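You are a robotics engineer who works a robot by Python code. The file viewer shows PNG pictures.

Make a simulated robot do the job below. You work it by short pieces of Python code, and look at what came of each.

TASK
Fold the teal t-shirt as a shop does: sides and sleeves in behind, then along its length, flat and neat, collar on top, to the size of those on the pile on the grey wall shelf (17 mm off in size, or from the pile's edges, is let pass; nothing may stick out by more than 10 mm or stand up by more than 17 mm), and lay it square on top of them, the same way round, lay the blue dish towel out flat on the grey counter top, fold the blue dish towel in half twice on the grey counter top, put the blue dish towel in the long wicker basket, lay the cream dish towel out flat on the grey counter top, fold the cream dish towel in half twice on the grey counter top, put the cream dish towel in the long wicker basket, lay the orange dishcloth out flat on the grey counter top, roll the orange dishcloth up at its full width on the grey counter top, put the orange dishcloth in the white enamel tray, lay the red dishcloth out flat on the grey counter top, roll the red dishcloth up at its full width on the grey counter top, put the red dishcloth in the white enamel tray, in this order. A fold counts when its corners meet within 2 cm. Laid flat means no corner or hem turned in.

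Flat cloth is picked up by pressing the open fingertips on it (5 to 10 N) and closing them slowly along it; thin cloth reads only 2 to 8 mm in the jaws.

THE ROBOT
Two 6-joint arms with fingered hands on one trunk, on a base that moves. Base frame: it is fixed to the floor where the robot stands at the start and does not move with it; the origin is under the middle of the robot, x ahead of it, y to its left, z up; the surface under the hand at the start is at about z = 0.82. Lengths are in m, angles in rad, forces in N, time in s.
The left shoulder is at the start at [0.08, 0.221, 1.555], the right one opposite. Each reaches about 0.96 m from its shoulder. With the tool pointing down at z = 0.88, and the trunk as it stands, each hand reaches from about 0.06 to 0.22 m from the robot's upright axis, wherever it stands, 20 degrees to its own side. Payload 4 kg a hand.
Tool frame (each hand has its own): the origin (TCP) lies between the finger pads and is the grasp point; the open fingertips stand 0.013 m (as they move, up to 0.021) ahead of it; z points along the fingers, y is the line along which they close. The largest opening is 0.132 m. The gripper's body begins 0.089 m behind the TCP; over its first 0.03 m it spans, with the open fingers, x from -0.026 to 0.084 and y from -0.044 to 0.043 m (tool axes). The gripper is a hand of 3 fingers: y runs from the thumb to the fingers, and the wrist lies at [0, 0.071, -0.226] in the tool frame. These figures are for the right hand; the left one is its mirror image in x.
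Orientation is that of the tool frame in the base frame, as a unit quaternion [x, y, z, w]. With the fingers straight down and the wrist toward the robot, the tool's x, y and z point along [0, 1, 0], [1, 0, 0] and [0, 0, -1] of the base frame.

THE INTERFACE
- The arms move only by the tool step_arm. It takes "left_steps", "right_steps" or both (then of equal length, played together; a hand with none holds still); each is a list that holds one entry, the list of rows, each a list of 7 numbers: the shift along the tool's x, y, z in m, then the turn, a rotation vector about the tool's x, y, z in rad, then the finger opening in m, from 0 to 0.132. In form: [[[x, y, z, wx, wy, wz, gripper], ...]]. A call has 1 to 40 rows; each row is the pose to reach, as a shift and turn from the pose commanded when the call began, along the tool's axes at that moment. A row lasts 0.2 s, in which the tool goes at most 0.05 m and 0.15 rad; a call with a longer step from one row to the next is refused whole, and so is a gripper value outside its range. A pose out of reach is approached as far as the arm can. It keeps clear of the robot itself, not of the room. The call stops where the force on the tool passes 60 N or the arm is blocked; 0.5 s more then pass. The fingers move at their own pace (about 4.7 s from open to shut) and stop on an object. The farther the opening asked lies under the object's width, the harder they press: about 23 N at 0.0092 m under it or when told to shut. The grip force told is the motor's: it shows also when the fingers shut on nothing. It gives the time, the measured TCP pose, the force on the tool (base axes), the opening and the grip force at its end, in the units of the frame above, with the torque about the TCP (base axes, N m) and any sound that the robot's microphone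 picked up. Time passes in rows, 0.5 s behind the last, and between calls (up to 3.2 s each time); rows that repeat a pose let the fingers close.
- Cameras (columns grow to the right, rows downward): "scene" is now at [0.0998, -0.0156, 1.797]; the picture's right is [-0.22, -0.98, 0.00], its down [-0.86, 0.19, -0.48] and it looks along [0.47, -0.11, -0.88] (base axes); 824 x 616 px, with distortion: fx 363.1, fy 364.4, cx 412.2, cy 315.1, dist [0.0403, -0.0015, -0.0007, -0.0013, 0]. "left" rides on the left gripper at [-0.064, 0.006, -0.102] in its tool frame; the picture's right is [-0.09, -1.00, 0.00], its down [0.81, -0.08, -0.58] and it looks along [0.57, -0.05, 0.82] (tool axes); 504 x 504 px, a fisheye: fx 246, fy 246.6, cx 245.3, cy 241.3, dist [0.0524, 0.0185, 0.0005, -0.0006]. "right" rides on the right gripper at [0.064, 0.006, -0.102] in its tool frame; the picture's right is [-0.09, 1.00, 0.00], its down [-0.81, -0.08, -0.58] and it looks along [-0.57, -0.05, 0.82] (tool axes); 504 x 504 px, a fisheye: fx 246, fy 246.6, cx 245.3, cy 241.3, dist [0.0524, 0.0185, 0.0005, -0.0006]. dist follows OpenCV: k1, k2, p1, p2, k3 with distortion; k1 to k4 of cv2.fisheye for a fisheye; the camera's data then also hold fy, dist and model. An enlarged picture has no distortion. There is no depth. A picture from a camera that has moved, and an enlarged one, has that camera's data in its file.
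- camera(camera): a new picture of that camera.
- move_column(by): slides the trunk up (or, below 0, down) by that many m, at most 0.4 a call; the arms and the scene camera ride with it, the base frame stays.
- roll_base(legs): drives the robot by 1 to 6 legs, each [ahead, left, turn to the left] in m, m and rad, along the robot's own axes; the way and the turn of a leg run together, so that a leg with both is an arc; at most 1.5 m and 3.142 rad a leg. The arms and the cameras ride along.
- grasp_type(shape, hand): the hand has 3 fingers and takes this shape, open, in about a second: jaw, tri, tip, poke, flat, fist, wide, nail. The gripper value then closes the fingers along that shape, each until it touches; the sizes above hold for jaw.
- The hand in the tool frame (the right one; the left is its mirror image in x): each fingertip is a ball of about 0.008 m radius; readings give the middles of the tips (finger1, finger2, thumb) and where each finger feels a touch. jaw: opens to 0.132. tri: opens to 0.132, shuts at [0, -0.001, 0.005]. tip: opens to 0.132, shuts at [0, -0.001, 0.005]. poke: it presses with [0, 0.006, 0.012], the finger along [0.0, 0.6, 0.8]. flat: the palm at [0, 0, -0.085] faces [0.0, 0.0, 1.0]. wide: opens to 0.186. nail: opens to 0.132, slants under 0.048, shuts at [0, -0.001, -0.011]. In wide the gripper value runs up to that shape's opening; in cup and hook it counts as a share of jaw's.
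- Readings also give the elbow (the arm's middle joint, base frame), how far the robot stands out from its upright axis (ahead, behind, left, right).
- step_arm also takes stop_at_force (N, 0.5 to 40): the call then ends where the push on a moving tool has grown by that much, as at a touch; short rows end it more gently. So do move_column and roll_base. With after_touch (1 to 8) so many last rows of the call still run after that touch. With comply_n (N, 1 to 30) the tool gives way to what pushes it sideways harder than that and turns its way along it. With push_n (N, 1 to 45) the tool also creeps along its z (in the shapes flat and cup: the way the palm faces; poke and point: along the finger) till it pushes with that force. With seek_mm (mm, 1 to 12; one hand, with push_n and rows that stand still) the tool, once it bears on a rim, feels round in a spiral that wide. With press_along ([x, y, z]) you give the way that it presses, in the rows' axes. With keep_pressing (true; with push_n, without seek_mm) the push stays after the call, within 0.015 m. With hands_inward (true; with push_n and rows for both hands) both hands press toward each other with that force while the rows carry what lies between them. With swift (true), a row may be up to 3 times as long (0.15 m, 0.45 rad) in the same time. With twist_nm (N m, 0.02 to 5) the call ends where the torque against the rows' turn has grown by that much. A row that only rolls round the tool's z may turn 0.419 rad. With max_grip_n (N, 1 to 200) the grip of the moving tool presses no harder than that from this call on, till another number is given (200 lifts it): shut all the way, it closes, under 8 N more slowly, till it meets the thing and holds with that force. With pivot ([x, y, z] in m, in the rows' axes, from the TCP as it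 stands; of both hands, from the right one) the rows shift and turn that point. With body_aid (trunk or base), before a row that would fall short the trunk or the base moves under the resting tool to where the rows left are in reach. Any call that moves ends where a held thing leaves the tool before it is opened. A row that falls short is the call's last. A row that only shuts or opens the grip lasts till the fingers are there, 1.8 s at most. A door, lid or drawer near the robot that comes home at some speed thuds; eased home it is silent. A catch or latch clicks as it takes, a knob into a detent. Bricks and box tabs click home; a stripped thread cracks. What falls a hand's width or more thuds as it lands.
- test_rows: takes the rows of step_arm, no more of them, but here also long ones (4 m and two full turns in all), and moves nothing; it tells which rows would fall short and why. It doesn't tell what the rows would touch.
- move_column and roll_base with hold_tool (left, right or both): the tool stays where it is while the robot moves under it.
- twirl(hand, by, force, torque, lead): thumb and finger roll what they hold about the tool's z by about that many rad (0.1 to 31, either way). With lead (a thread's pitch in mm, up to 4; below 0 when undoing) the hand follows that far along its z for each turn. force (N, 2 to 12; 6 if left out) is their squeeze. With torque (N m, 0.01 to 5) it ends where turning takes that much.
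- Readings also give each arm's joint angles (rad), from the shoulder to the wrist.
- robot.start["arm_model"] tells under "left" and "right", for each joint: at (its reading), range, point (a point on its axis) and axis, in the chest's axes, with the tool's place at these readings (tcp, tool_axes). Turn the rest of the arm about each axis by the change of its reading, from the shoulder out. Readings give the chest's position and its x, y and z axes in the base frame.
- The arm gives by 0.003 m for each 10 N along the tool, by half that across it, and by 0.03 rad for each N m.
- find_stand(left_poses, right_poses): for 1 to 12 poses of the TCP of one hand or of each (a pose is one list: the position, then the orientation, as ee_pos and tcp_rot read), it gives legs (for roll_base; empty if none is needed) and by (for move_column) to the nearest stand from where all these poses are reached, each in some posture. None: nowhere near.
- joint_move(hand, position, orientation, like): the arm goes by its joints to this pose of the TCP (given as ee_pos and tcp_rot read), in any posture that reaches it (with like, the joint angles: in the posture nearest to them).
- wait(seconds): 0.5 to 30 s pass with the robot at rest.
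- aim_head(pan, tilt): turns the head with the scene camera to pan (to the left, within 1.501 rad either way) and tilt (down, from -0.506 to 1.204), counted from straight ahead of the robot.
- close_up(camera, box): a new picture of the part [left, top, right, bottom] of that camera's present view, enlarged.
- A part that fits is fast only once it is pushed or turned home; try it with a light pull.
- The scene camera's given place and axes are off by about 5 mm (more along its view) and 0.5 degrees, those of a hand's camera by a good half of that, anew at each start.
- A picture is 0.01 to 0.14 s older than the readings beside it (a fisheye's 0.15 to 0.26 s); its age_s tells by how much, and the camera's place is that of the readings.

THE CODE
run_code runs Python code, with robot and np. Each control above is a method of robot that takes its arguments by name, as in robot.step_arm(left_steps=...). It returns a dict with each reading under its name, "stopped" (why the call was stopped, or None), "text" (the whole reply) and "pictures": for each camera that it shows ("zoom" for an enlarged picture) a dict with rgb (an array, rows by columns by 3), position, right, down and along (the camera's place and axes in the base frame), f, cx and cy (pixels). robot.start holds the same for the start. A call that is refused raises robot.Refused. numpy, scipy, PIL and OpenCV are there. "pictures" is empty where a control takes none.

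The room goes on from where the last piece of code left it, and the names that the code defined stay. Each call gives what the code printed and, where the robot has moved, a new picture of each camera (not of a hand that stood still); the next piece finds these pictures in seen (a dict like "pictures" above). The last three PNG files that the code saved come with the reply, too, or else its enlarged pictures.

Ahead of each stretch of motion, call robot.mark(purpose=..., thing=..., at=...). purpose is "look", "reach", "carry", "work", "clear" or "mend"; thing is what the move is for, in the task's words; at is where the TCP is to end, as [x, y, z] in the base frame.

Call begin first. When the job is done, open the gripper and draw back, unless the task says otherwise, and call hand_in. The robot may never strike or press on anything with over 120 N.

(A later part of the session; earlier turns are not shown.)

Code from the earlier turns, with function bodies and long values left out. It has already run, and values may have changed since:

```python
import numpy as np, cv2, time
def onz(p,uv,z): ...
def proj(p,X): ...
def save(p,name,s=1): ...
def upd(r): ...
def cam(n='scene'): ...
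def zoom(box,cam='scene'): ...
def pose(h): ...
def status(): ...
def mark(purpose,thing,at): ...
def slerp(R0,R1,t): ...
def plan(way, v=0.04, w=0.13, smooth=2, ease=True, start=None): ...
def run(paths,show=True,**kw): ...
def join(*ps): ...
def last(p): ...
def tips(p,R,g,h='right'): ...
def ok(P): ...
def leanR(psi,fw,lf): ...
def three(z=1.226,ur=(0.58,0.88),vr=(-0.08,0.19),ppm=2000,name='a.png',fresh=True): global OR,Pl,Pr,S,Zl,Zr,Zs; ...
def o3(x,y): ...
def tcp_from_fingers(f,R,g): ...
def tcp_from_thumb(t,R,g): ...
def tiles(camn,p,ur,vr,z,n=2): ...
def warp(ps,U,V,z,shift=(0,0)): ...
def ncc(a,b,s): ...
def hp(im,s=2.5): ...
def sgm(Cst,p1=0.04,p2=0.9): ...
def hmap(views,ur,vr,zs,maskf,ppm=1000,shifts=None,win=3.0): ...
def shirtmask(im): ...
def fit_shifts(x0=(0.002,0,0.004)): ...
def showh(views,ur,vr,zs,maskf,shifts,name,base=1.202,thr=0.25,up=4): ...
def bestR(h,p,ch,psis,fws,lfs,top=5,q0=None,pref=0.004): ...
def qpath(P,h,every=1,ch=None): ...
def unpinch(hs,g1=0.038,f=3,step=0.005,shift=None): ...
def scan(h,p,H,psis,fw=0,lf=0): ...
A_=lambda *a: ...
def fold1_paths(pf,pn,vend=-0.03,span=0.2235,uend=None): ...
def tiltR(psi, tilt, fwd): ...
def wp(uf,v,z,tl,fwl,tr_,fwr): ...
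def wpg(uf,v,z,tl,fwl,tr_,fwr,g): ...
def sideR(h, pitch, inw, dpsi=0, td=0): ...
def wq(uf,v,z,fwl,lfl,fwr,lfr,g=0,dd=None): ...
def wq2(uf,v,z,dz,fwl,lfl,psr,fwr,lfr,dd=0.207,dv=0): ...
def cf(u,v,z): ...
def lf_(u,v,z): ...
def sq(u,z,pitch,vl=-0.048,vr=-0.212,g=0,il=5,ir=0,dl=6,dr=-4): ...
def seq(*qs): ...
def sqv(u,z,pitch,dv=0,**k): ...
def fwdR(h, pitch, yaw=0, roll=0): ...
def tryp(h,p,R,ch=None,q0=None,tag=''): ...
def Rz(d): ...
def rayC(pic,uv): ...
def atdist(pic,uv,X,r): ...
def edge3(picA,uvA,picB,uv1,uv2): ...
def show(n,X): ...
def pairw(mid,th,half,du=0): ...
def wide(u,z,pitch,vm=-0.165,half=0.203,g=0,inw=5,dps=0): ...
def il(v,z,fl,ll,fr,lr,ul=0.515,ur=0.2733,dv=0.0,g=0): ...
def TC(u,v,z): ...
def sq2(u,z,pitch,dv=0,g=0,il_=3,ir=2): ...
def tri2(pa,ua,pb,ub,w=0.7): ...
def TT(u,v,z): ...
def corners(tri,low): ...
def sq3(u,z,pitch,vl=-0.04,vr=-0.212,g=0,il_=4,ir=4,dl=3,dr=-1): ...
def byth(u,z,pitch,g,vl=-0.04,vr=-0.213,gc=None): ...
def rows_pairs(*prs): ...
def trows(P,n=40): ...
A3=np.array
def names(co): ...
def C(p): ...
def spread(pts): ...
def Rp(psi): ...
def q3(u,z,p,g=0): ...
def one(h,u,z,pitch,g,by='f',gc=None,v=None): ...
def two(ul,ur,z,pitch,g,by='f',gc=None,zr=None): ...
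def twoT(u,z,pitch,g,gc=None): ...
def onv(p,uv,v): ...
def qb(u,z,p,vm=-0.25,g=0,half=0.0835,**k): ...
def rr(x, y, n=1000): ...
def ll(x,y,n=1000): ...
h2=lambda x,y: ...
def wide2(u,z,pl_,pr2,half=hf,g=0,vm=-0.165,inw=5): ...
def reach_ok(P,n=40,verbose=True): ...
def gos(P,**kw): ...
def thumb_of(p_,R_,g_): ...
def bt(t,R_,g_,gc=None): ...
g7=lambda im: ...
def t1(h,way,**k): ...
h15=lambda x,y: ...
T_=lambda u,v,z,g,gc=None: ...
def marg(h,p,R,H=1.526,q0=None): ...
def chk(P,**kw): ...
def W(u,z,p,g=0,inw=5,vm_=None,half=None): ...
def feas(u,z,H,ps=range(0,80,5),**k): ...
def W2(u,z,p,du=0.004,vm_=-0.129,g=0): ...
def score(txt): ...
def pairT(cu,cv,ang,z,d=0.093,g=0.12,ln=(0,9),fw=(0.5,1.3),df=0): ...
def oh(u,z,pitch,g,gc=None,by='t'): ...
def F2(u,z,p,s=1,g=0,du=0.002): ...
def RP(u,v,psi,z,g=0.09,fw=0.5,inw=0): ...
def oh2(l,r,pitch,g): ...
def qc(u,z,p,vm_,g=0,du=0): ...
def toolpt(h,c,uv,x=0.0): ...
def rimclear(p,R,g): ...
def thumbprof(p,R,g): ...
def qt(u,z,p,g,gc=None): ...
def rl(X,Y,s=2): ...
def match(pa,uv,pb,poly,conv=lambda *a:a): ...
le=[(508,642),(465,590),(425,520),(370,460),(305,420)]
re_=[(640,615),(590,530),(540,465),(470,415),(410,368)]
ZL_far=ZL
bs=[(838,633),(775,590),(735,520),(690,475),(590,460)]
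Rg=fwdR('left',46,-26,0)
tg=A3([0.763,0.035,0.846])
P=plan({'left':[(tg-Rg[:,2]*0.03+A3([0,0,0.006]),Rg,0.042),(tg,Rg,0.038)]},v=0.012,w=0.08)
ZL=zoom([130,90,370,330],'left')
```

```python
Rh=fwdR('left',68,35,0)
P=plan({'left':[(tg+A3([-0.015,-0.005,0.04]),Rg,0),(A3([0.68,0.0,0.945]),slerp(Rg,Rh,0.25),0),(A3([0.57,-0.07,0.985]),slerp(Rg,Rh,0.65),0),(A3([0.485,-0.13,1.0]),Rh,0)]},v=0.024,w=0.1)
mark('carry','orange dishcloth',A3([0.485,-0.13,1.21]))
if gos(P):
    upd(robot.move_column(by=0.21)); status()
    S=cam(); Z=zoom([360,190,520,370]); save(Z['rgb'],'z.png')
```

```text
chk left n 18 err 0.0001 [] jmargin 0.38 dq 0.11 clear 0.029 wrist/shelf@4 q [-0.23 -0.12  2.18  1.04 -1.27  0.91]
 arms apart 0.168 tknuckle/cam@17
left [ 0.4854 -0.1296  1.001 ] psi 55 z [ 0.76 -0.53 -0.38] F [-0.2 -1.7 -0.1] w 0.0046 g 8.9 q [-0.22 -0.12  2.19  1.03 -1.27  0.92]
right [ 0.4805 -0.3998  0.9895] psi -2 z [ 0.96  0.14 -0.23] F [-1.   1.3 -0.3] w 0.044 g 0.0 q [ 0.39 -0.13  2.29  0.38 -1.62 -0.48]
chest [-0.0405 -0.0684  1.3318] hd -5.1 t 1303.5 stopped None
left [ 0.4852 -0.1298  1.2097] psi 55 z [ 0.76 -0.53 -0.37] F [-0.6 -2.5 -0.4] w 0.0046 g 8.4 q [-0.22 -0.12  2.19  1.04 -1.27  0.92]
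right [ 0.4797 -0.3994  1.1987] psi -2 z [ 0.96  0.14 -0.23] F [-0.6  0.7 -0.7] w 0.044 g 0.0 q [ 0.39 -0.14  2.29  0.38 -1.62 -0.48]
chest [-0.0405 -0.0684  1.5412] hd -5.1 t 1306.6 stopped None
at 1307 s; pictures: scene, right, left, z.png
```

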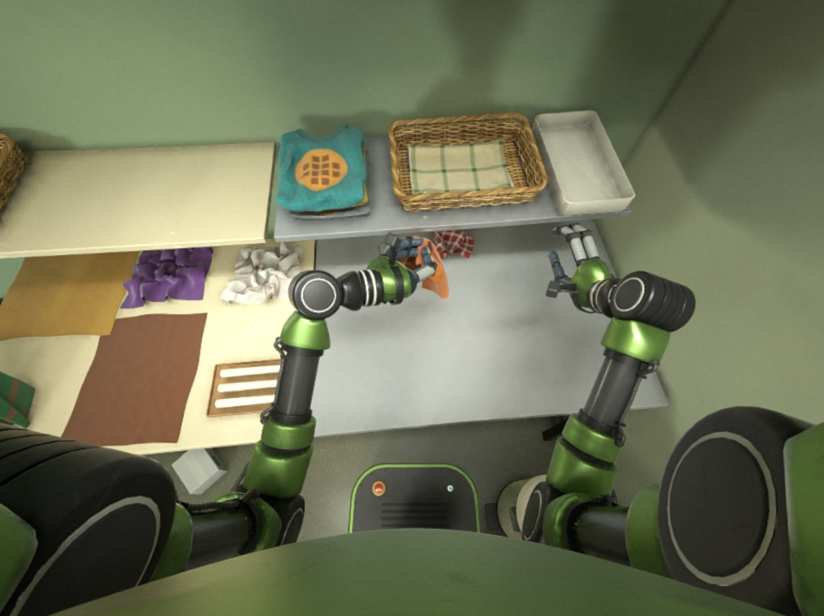

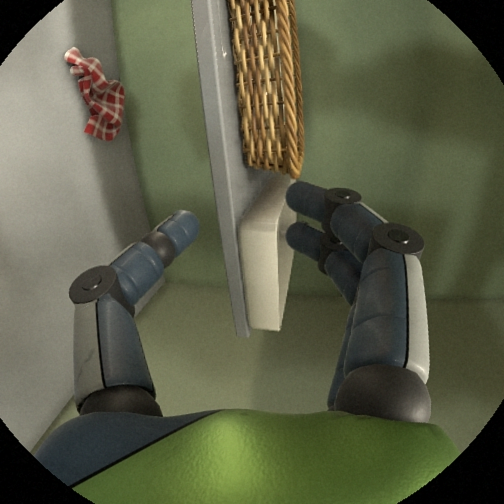

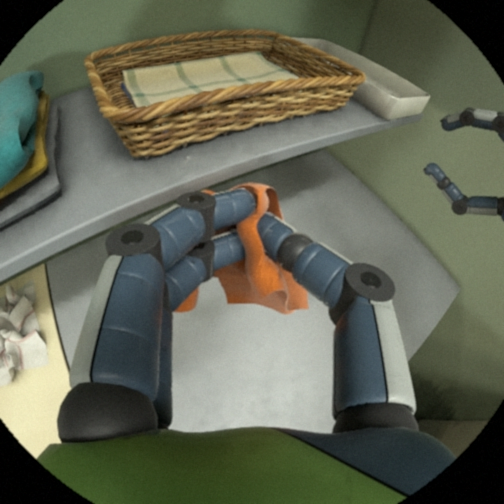

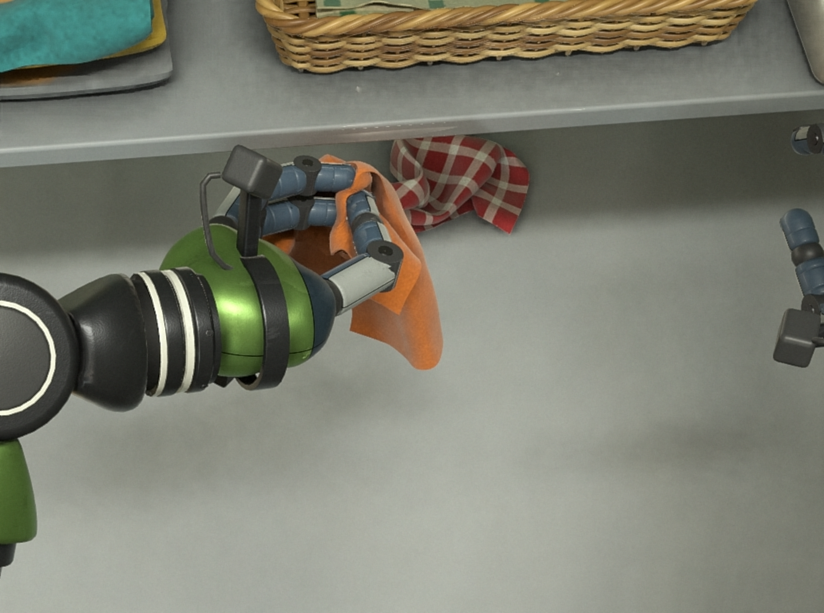

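```python
pr,Rr_=pose('right')
Rq=fwdR('right',84,62,0); pq=A3([0.435,-0.29,1.05])
P=plan({'right':[(A3([0.46,-0.36,1.12]),slerp(Rr_,Rq,0.5),0.044),(pq,Rq,0.044)]},v=0.022,w=0.12)
mark('reach','orange dishcloth',pq)
gos(P)
Rr=cam('right'); S=cam(); Z=zoom([390,220,480,320]); save(Z['rgb'],'z.png')
```

```text
chk right n 16 err 0.1128 [6, 7, 8, 9, 10, 11, 12, 13, 14, 15] jmargin 0.00 dq 0.12 clear 0.052 fknuckle/shelf@11 q [ 0.48  0.21  1.16  1.27 -2.01 -0.28]
 arms apart 0.169 tknuckle/cam@0
right hand would fall short: row 8, 9, 10, 11, 12, 13, 14, 15, 16 (row 8: joint 5 at its end (1 is at the shoulder); short by 0.013 m and 0.14 rad; the last pose is in reach with the trunk moved by -0.45 m; with body_aid the robot looks for a place from which the rows are in reach)
right fingertips at the last pose, as now bent 
NOT RUN
at 1307 s; pictures: scene, z.png
```

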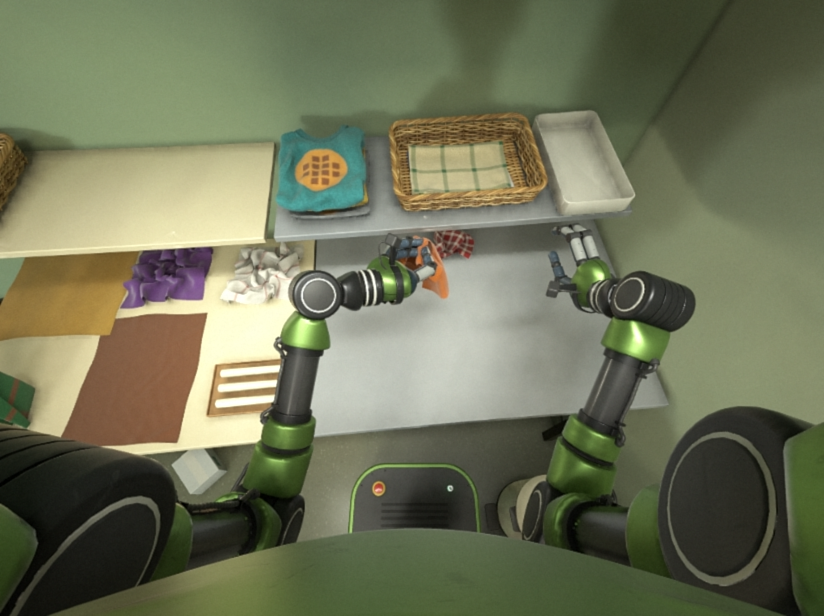

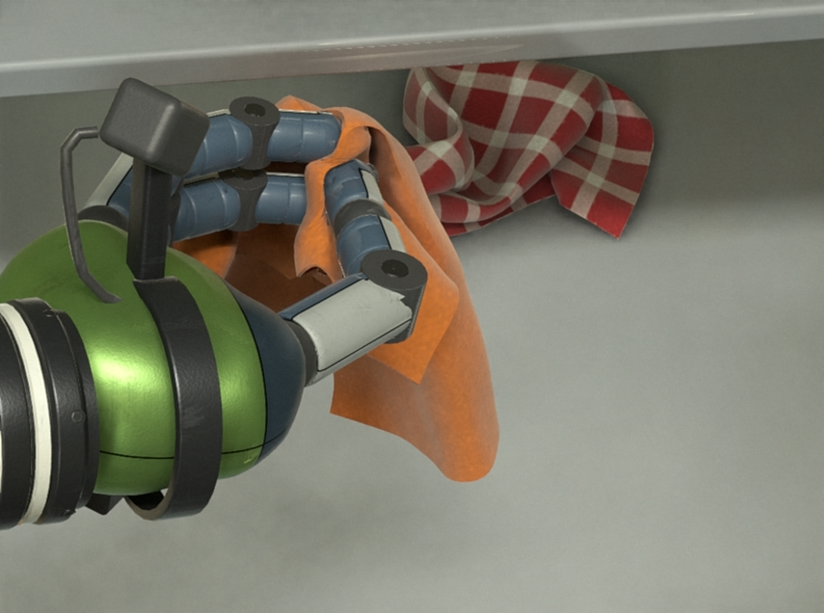

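```python
for yw in (35,42,48):
    Rq=fwdR('right',84,yw,0); pq=A3([0.40,-0.245,1.06])
    P=plan({'right':[(A3([0.44,-0.34,1.12]),slerp(Rr_,Rq,0.5),0.044),(pq,Rq,0.044)]},v=0.022,w=0.12)
    print(yw,chk(P))
```

```text
35  chk right n 15 err 0.0001 [] jmargin 0.18 dq 0.09 clear 0.107 fknuckle/shelf@4 q [ 0.43 -0.25  1.68  1.45 -1.82 -0.1 ]
 arms apart 0.164 tknuckle/cam@3

42  chk right n 15 err 0.0001 [] jmargin 0.06 dq 0.09 clear 0.105 fknuckle/shelf@5 q [ 0.44 -0.18  1.62  1.43 -1.94 -0.1 ]
 arms apart 0.166 tknuckle/cam@2

48  chk right n 15 err 0.0139 [11, 12, 13, 14] jmargin 0.00 dq 0.09 clear 0.102 fknuckle/shelf@5 q [ 0.43 -0.11  1.56  1.41 -2.01 -0.12]
 arms apart 0.167 tknuckle/cam@1
at 1307 s; pictures: none, as the robot has not moved
```

```python
Rq=fwdR('right',84,38,0); pq=A3([0.385,-0.235,1.07])
P=plan({'right':[(A3([0.43,-0.335,1.125]),slerp(Rr_,Rq,0.5),0.044),(pq,Rq,0.044)]},v=0.022,w=0.12)
gos(P)
Rr=cam('right'); S=cam(); Z=zoom([390,220,480,320]); save(Z['rgb'],'z.png')
```

```text
chk right n 15 err 0.0001 [] jmargin 0.13 dq 0.09 clear 0.110 fknuckle/tray@0 q [ 0.43 -0.27  1.73  1.45 -1.87 -0.08]
 arms apart 0.163 tknuckle/tknuckle@11
left [ 0.4859 -0.1298  1.2105] psi 55 z [ 0.76 -0.53 -0.37] F [-0.5 -2.2 -0.4] w 0.0046 g 8.4 q [-0.22 -0.12  2.19  1.04 -1.27  0.92]
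right [ 0.3856 -0.2362  1.0704] psi -52 z [ 0.78  0.61 -0.11] F [0.6 0.9 1.9] w 0.044 g 0.2 q [ 0.44 -0.28  1.74  1.44 -1.87 -0.07]
chest [-0.0403 -0.0682  1.5411] hd -5.1 t 1310.7 stopped None
at 1311 s; pictures: scene, right, z.png
```

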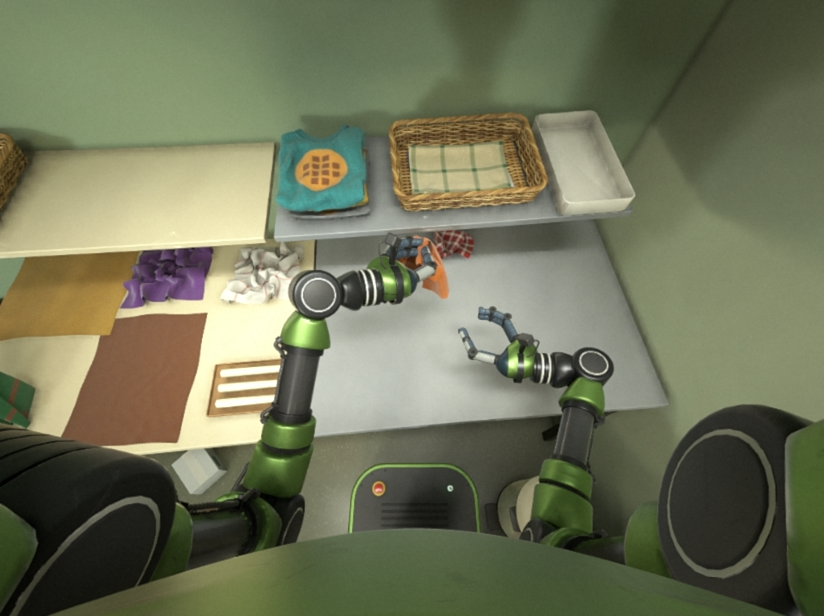

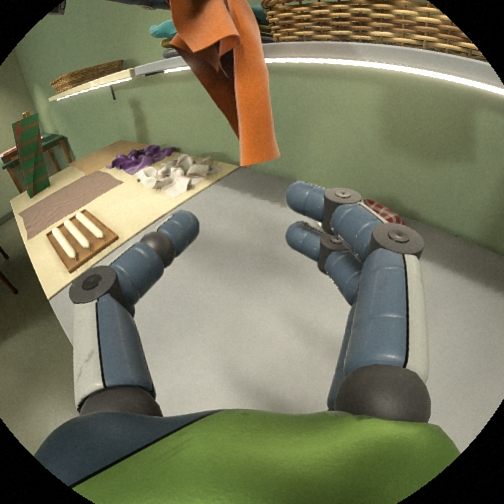

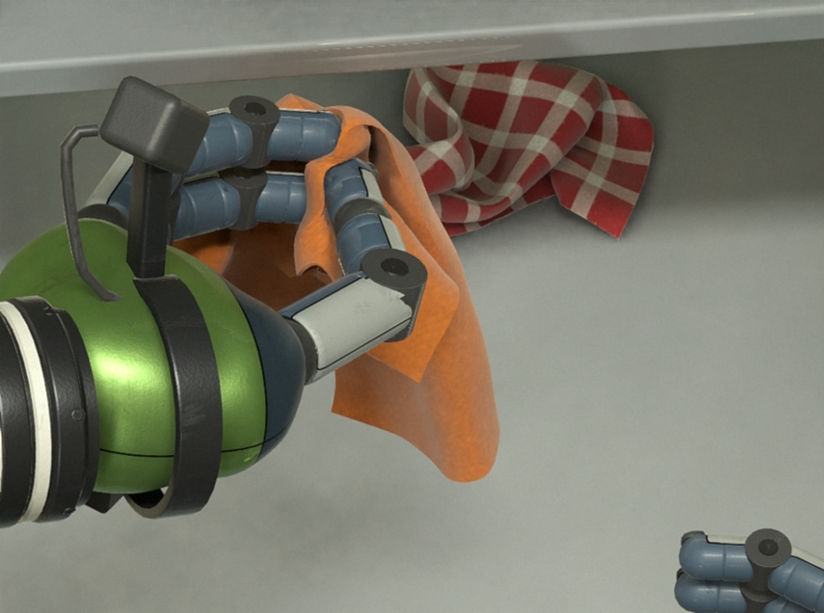

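```python
ZR=zoom([140,0,320,180],'right'); save(ZR['rgb'],'zr.png',2)
Lc=cam('left'); ZL=zoom([165,170,325,330],'left'); save(ZL['rgb'],'zl.png')
```

```text
at 1311 s; pictures: zr.png, zl.png
```

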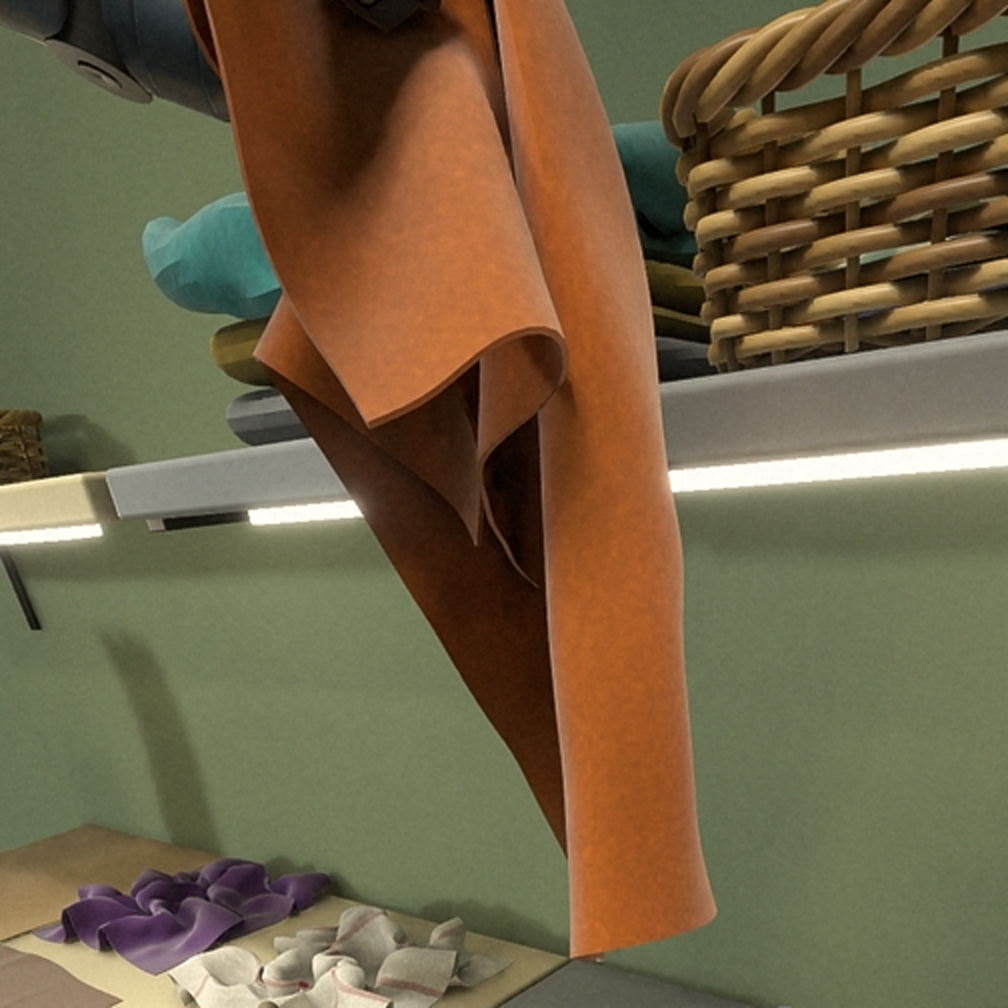

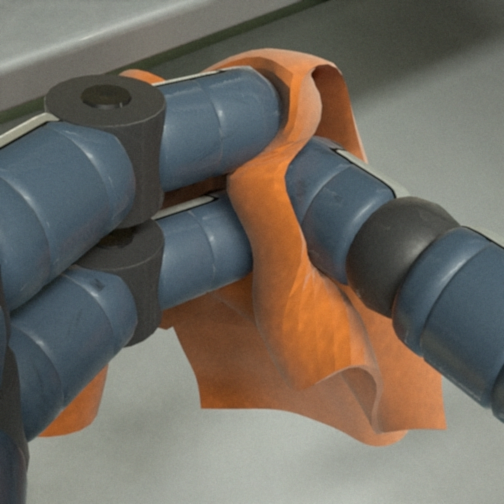

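```python
print('C1',tri2(ZR,h2(372,428),Z,(418,381)),tri2(ZR,h2(372,428),ZL,(444,430)))
print('C1 loop',tri2(ZR,h2(560,340),Z,(458,291)))
for uv in [(572,958),(600,960)]: print('C2',uv,tri2(ZR,h2(*uv),Z,(332,411)),tri2(ZR,h2(*uv),ZL,(202,407)))
print('C2 loop',tri2(ZR,h2(680,932),Z,(475,481)))
print('left fold',tri2(ZR,h2(255,355),ZL,(45,436)))
for uv in [(476,546),(537,587)]: print(uv,tri2(ZR,h2(*uv),ZL,(165,328)))
```

```text
C1 (array([ 0.4457, -0.1566,  1.1529]), np.float64(0.004664781159256389)) (array([ 0.4422, -0.1586,  1.1521]), np.float64(0.00011668134585005168))
C1 loop (array([ 0.4753, -0.173 ,  1.1612]), np.float64(0.003889275858661805))
C2 (572, 958) (array([ 0.5067, -0.136 ,  1.0342]), np.float64(0.008278048303690824)) (array([ 0.5044, -0.1367,  1.0342]), np.float64(0.004035511341919987))
C2 (600, 960) (array([ 0.514 , -0.1389,  1.0297]), np.float64(0.001767690917458928)) (array([ 0.5093, -0.1409,  1.0313]), np.float64(0.003363004593729986))
C2 loop (array([ 0.4688, -0.1932,  1.0633]), np.float64(0.014297516042964793))
left fold (array([ 0.4808, -0.084 ,  1.1685]), np.float64(3.145108273664068e-05))
(476, 546) (array([ 0.5023, -0.1211,  1.1329]), np.float64(0.0011518427697741987))
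(537, 587) (array([ 0.5112, -0.1279,  1.1227]), np.float64(0.007474604152718483))
at 1311 s; pictures: none, as the robot has not moved
```

```python
pl,Rl=pose('left'); pr,Rr_=pose('right')
for psi,fw,lf in [(165,22,-10),(175,25,-15),(180,30,-20)]:
    Re=leanR(psi,fw,lf); Rm=leanR(110,42,-20)
    Rq=fwdR('right',76,22,0)
    P=plan({'left':[(A3([0.48,-0.12,1.15]),Rm,0),(A3([0.475,-0.11,1.10]),Re,0)],'right':[(A3([0.36,-0.24,1.0]),slerp(Rr_,Rq,0.5),0.044),(A3([0.345,-0.20,0.955]),Rq,0.044)]},v=0.02,w=0.1)
    print(psi,chk(P))
```

```text
165  chk left n 22 err 0.1783 [16, 17, 18, 19, 20, 21] jmargin 0.00 dq 0.19 clear 0.036 tknuckle/shelf@21 q [-0.55 -0.03  2.08 -0.36 -0.99  3.  ]
 chk right n 22 err 0.0001 [] jmargin 0.14 dq 0.04 clear 0.116 palm/counter@21 q [ 0.25 -0.46  1.59  1.46 -1.37 -0.25]
 arms apart 0.168 tknuckle/tknuckle@0

175  chk left n 24 err 0.2594 [16, 17, 18, 19, 20, 21, 22, 23] jmargin 0.00 dq 0.19 clear 0.031 tknuckle/shelf@23 q [-0.57 -0.04  2.1  -0.48 -0.98  3.  ]
 chk right n 24 err 0.0001 [] jmargin 0.14 dq 0.03 clear 0.116 palm/counter@23 q [ 0.25 -0.46  1.59  1.46 -1.37 -0.25]
 arms apart 0.168 tknuckle/tknuckle@0

180  chk left n 25 err 0.3192 [16, 17, 18, 19, 20, 21, 22, 23, 24] jmargin 0.00 dq 0.20 clear 0.037 tknuckle/shelf@24 q [-0.58 -0.08  2.13 -0.57 -0.91  3.  ]
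 chk right n 25 err 0.0001 [] jmargin 0.14 dq 0.03 clear 0.116 palm/counter@24 q [ 0.25 -0.46  1.59  1.46 -1.37 -0.25]
 arms apart 0.168 tknuckle/tknuckle@0
at 1311 s; pictures: none, as the robot has not moved
```

```python
for psi,fw,lf in [(135,35,-25),(145,40,-35),(140,30,-30)]:
    Re=leanR(psi,fw,lf); Rm=slerp(Rl,Re,0.5)
    Rq=fwdR('right',76,5,0)
    P=plan({'left':[(A3([0.48,-0.12,1.15]),Rm,0),(A3([0.475,-0.13,1.10]),Re,0)],'right':[(A3([0.36,-0.22,1.0]),slerp(Rr_,Rq,0.5),0.044),(A3([0.335,-0.15,0.955]),Rq,0.044)]},v=0.02,w=0.1)
    print(psi,chk(P))
for psi,fw,lf in [(-135,35,-20),(-150,40,-10)]:
    Re=leanR(psi,fw,lf)
    Rq=fwdR('right',76,30,0)
    P=plan({'left':[(A3([0.48,-0.12,1.18]),leanR(-10,55,-25),0),(A3([0.48,-0.12,1.13]),leanR(-70,45,-20),0),(A3([0.475,-0.11,1.10]),Re,0)],'right':[(A3([0.37,-0.24,1.03]),slerp(Rr_,Rq,0.3),0.044),(A3([0.36,-0.23,1.0]),slerp(Rr_,Rq,0.6),0.044),(A3([0.35,-0.21,0.955]),Rq,0.044)]},v=0.02,w=0.1)
    print(psi,chk(P))
```

```text
135  chk left n 17 err 0.0000 [] jmargin 0.39 dq 0.18 clear 0.071 fknuckle/shelf@3 q [-0.43 -0.21  2.04  0.51 -0.44  2.53]
 chk right n 17 err 0.0001 [] jmargin 0.15 dq 0.17 clear 0.116 palm/counter@16 q [-0.56 -0.55  1.64  2.28 -0.43 -0.66]
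 arms apart 0.150 fknuckle/tknuckle@16

145  chk left n 19 err 0.0001 [] jmargin 0.39 dq 0.15 clear 0.070 fknuckle/shelf@3 q [-0.41 -0.27  1.98  1.06 -0.17  2.18]
 chk right n 19 err 0.0001 [] jmargin 0.15 dq 0.16 clear 0.116 palm/counter@18 q [-0.56 -0.55  1.64  2.28 -0.43 -0.66]
 arms apart 0.140 hand/cam@18

140  chk left n 19 err 0.0000 [] jmargin 0.38 dq 0.15 clear 0.066 tknuckle/shelf@18 q [-0.37 -0.2   2.03  0.6  -0.48  2.62]
 chk right n 19 err 0.0001 [] jmargin 0.15 dq 0.16 clear 0.116 palm/counter@18 q [-0.56 -0.55  1.64  2.28 -0.43 -0.66]
 arms apart 0.150 fknuckle/tknuckle@17

-135  chk left n 37 err 0.0001 [] jmargin 0.05 dq 0.08 clear 0.065 tknuckle/shelf@36 q [-0.67 -0.07  2.04 -0.89 -1.33 -1.4 ]
 chk right n 37 err 0.0001 [] jmargin 0.14 dq 0.02 clear 0.116 palm/counter@36 q [ 0.36 -0.37  1.54  1.35 -1.6  -0.26]
 arms apart 0.152 cam/tknuckle@24

-150  chk left n 40 err 0.0001 [] jmargin 0.05 dq 0.09 clear 0.065 tknuckle/shelf@39 q [-0.76 -0.08  1.97 -1.13 -1.23 -1.54]
 chk right n 40 err 0.0000 [] jmargin 0.14 dq 0.01 clear 0.116 palm/counter@39 q [ 0.36 -0.37  1.54  1.35 -1.6  -0.26]
 arms apart 0.152 cam/tknuckle@24
at 1311 s; pictures: none, as the robot has not moved
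```

```python
Re=leanR(142,30,-31); Rm=slerp(Rl,Re,0.5); Rq=fwdR('right',78,12,0)
P=plan({'left':[(A3([0.48,-0.125,1.155]),Rm,0),(A3([0.475,-0.13,1.11]),Re,0)],'right':[(A3([0.355,-0.215,1.01]),slerp(Rr_,Rq,0.5),0.044),(A3([0.34,-0.165,0.965]),Rq,0.044)]},v=0.018,w=0.085)
gos(P)
Rr=cam('right'); S=cam(); Z=zoom([380,240,490,350]); save(Z['rgb'],'z.png')
ZR=zoom([130,0,370,240],'right'); save(ZR['rgb'],'zr.png',2)
```

```text
chk left n 22 err 0.0000 [] jmargin 0.30 dq 0.14 clear 0.065 tknuckle/shelf@21 q [-0.37 -0.2   2.06  0.56 -0.48  2.7 ]
 chk right n 22 err 0.0001 [] jmargin 0.14 dq 0.09 clear 0.122 palm/counter@21 q [-0.21 -0.55  1.65  1.81 -0.82 -0.37]
 arms apart 0.152 fknuckle/tknuckle@21
right hand would fall short: row 9, 10, 11, 12, 13, 14, 15, 16, 17, 18, 19, 20, 21, 22 (row 9: the arm would meet the robot's body; short by 0.004 m and 0.017 rad; another posture of the arm reaches the last pose; with body_aid the robot looks for a place from which the rows are in reach)
left fingertips at the last pose, as now
NOT RUN
at 1311 s; pictures: scene, z.png, zr.png
```

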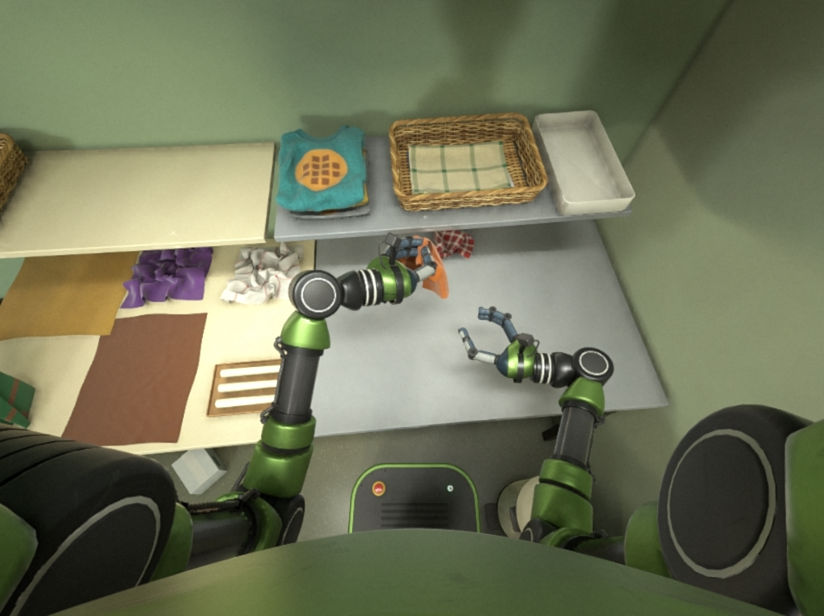

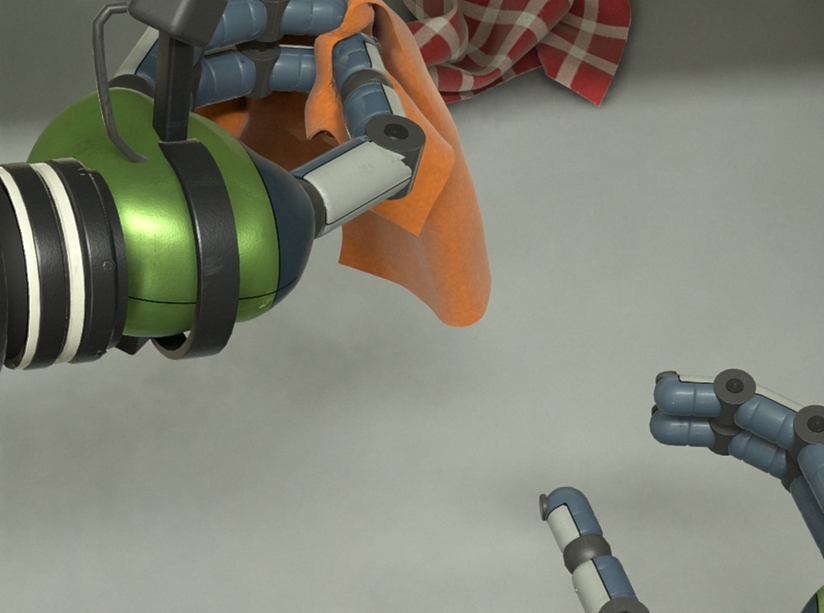

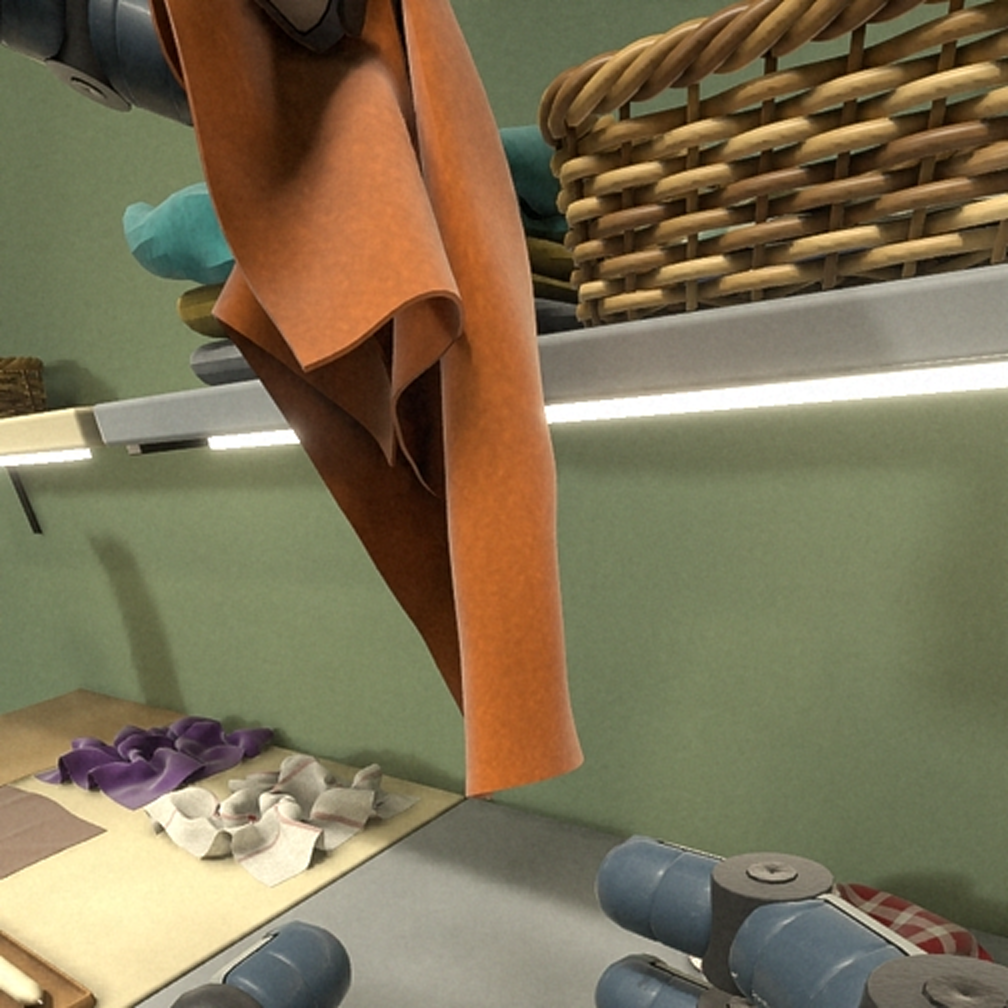

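```python
Rq=fwdR('right',82,28,0)
P=plan({'left':[(A3([0.495,-0.135,1.15]),Rm,0),(A3([0.515,-0.15,1.085]),Re,0)],'right':[(A3([0.39,-0.235,1.02]),slerp(Rr_,Rq,0.5),0.044),(A3([0.40,-0.225,0.97]),Rq,0.044)]},v=0.018,w=0.085)
gos(P)
Rr=cam('right'); S=cam(); Z=zoom([390,240,500,350]); save(Z['rgb'],'z.png')
ZR=zoom([130,0,370,240],'right'); save(ZR['rgb'],'zr.png',2)
```

```text
chk left n 22 err 0.0000 [] jmargin 0.39 dq 0.13 clear 0.025 tknuckle/shelf@21 q [-0.37 -0.09  1.88  0.64 -0.42  2.61]
 chk right n 22 err 0.0001 [] jmargin 0.14 dq 0.02 clear 0.119 palm/counter@21 q [ 0.33 -0.26  1.43  1.46 -1.57 -0.31]
 arms apart 0.139 fknuckle/tknuckle@21
left [ 0.5153 -0.1505  1.085 ] psi 145 z [ 0.48 -0.49 -0.73] F [-0.7 -1.2  0.1] w 0.0046 g 9.1 q [-0.38 -0.1   1.89  0.63 -0.41  2.61]
right [ 0.3995 -0.224   0.9702] psi -62 z [ 0.87  0.47 -0.14] F [-0.   0.6  0.7] w 0.044 g 0.1 q [ 0.33 -0.27  1.44  1.46 -1.57 -0.31]
chest [-0.0402 -0.0683  1.5411] hd -5.1 t 1315.5 stopped None
at 1317 s; pictures: scene, right, left, z.png, zr.png
```

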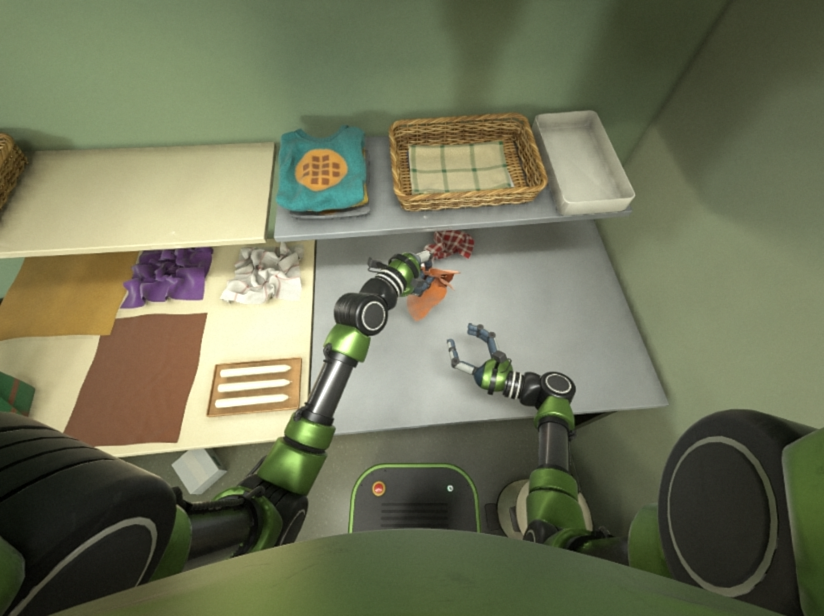

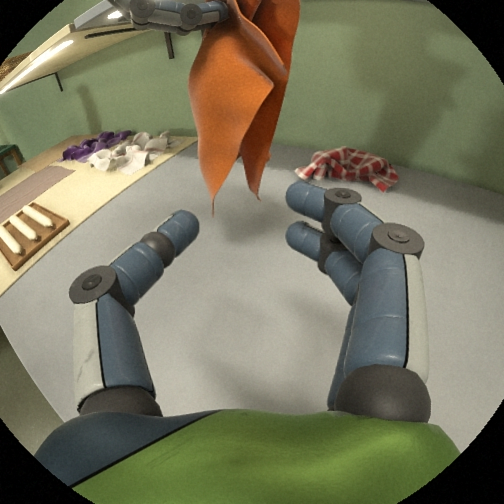

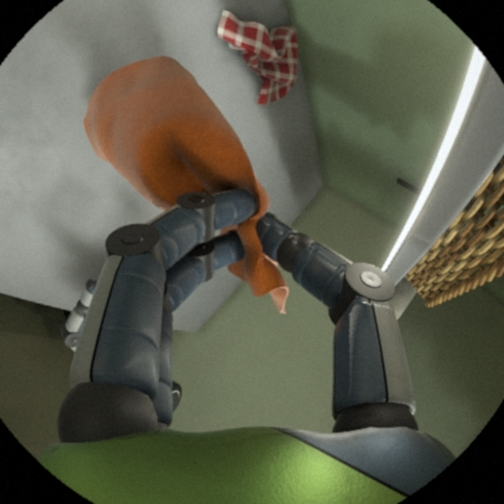

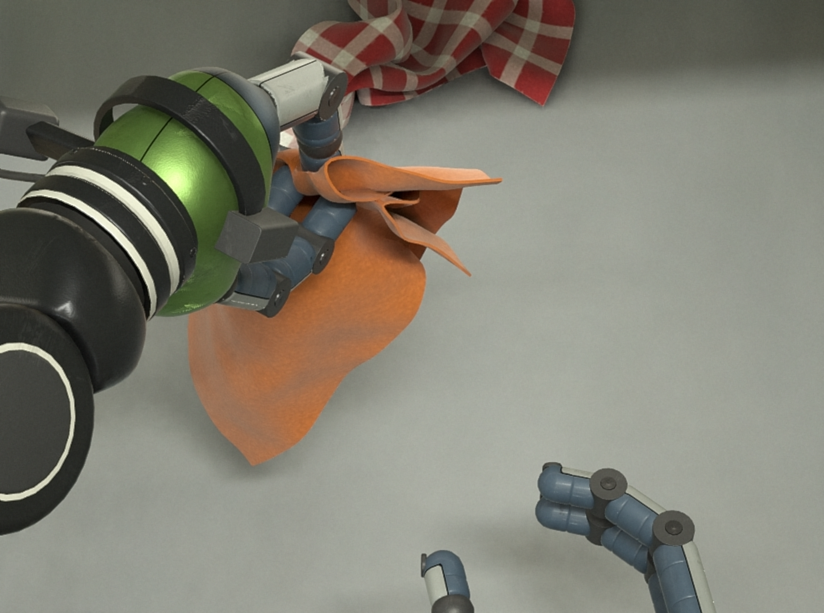

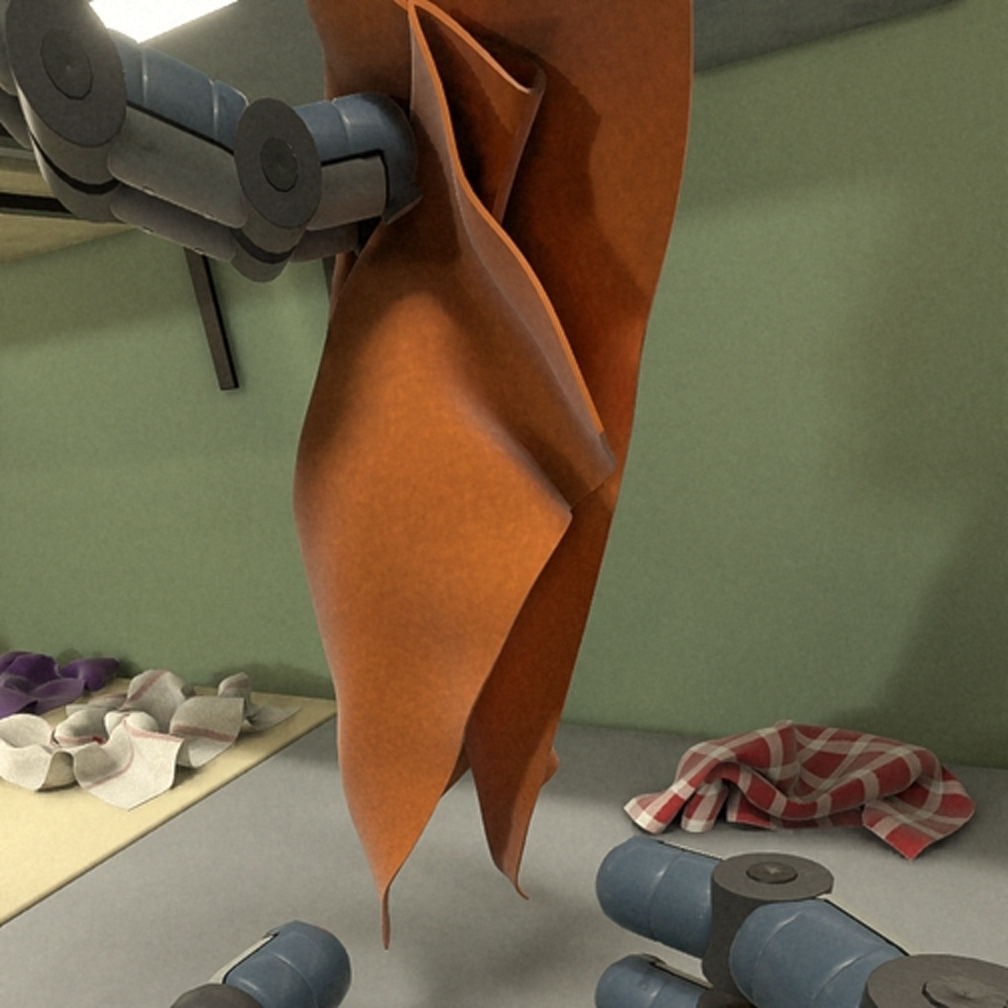

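```python
Kc,e=tri2(ZR,h2(386,948),Z,(252,464)); print(Kc,e)
ne=[(252,464),(290,448),(312,428),(328,398),(352,370),(390,342),(416,312),(425,275)]
for uv in [(388,888),(415,840),(445,790),(468,720),(520,600),(570,515)]: print('near edge',uv,match(ZR,h2(*uv),Z,ne))
fe=[(252,464),(225,437),(203,405),(190,370),(190,320)]
for uv in [(378,885),(355,830),(340,760),(335,690)]: print('left sil',uv,match(ZR,h2(*uv),Z,fe))
print(tri2(ZR,h2(613,468),Z,(470,276)))
Lc=cam('left'); ZL=zoom([70,40,230,200],'left'); save(ZL['rgb'],'zl.png')
ZR2=zoom([185,150,275,230],'right'); save(ZR2['rgb'],'zr2.png')
print(pose('right')[1].T@(Kc-pose('right')[0]))
```

```text
[ 0.4909 -0.1243  0.8808] 0.001760761642215426
near edge (388, 888) (array([ 0.4799, -0.1407,  0.9192]), np.float64(0.0001))
near edge (415, 840) (array([ 0.4834, -0.1532,  0.938 ]), np.float64(0.0002))
near edge (445, 790) (array([ 0.4911, -0.1622,  0.9526]), np.float64(0.0002))
near edge (468, 720) (array([ 0.4918, -0.1725,  0.9745]), np.float64(0.0002))
near edge (520, 600) (array([ 0.4923, -0.1902,  1.0045]), np.float64(0.0003))
near edge (570, 515) (array([ 0.5033, -0.1992,  1.0197]), np.float64(0.0001))
left sil (378, 885) (array([ 0.5152, -0.1063,  0.8912]), np.float64(0.0002))
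left sil (355, 830) (array([ 0.5151, -0.1009,  0.916 ]), np.float64(0.0001))
left sil (340, 760) (array([ 0.5204, -0.0976,  0.9424]), np.float64(0.0003))
left sil (335, 690) (array([ 0.5257, -0.0985,  0.9663]), np.float64(0.0003))
(array([ 0.4981, -0.2136,  1.0294]), np.float64(0.008382511530654892))
[-0.0712 -0.0442  0.1389]
at 1319 s; pictures: zl.png, zr2.png
```

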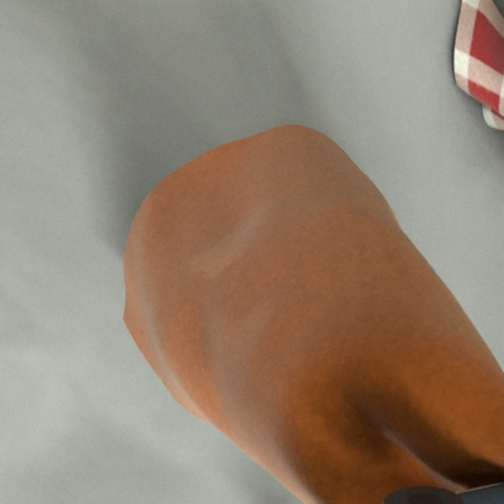

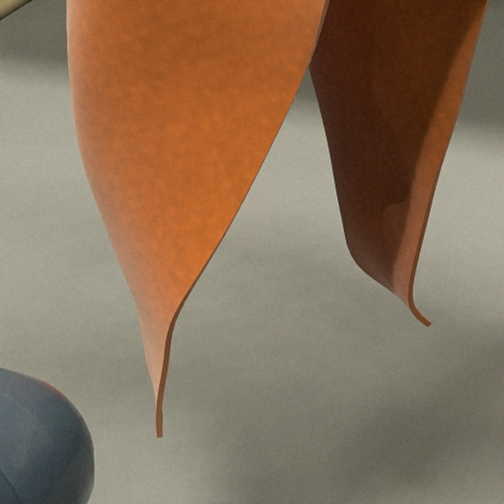

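```python
Rc=fwdR('right',88,35,0)
cp=A3([0.501,-0.1205,0.9045]); tc=cp-Rc[:,2]*0.005; pre=tc-Rc[:,2]*0.045
P=plan({'right':[(0.5*(pose('right')[0]+pre)+A3([0,0,-0.01]),slerp(Rq,Rc,0.6),0.04),(pre,Rc,0.036)]},v=0.018,w=0.08)
PP=join(P,plan({'right':[(tc,Rc,0.036)]},start=last(P)))
print(chk(PP))
mark('reach','orange dishcloth',tc)
if reach_ok(PP): run(P)
Rr=cam('right'); S=cam(); Z=zoom([390,280,460,345]); save(Z['rgb'],'z.png')
ZR=zoom([165,90,325,270],'right'); save(ZR['rgb'],'zr.png')
print(proj(ZR,Kc),proj(ZR,cp),proj(Z,Kc))
```

```text
chk right n 13 err 0.0001 [] jmargin 0.44 dq 0.11 clear 0.037 wrist/counter@12 q [-0.04  0.25  0.5   1.71 -1.41 -0.8 ]
 arms apart 0.091 fknuckle/cam@12

left [ 0.5149 -0.1503  1.0853] psi 145 z [ 0.48 -0.49 -0.72] F [-0.4 -1.7  0.2] w 0.0046 g 8.7 q [-0.38 -0.1   1.89  0.63 -0.41  2.62]
right [ 0.4592 -0.1491  0.9061] psi -55 z [ 0.82  0.57 -0.04] F [0.8 1.5 1.4] w 0.0354 g 0.1 q [ 0.05  0.08  0.77  1.63 -1.46 -0.7 ]
chest [-0.0399 -0.0681  1.5411] hd -5.1 t 1320.8 stopped None
[252.6021 390.3527] [254.028  293.8886] [328.9414 412.4669]
at 1321 s; pictures: scene, right, z.png, zr.png
```

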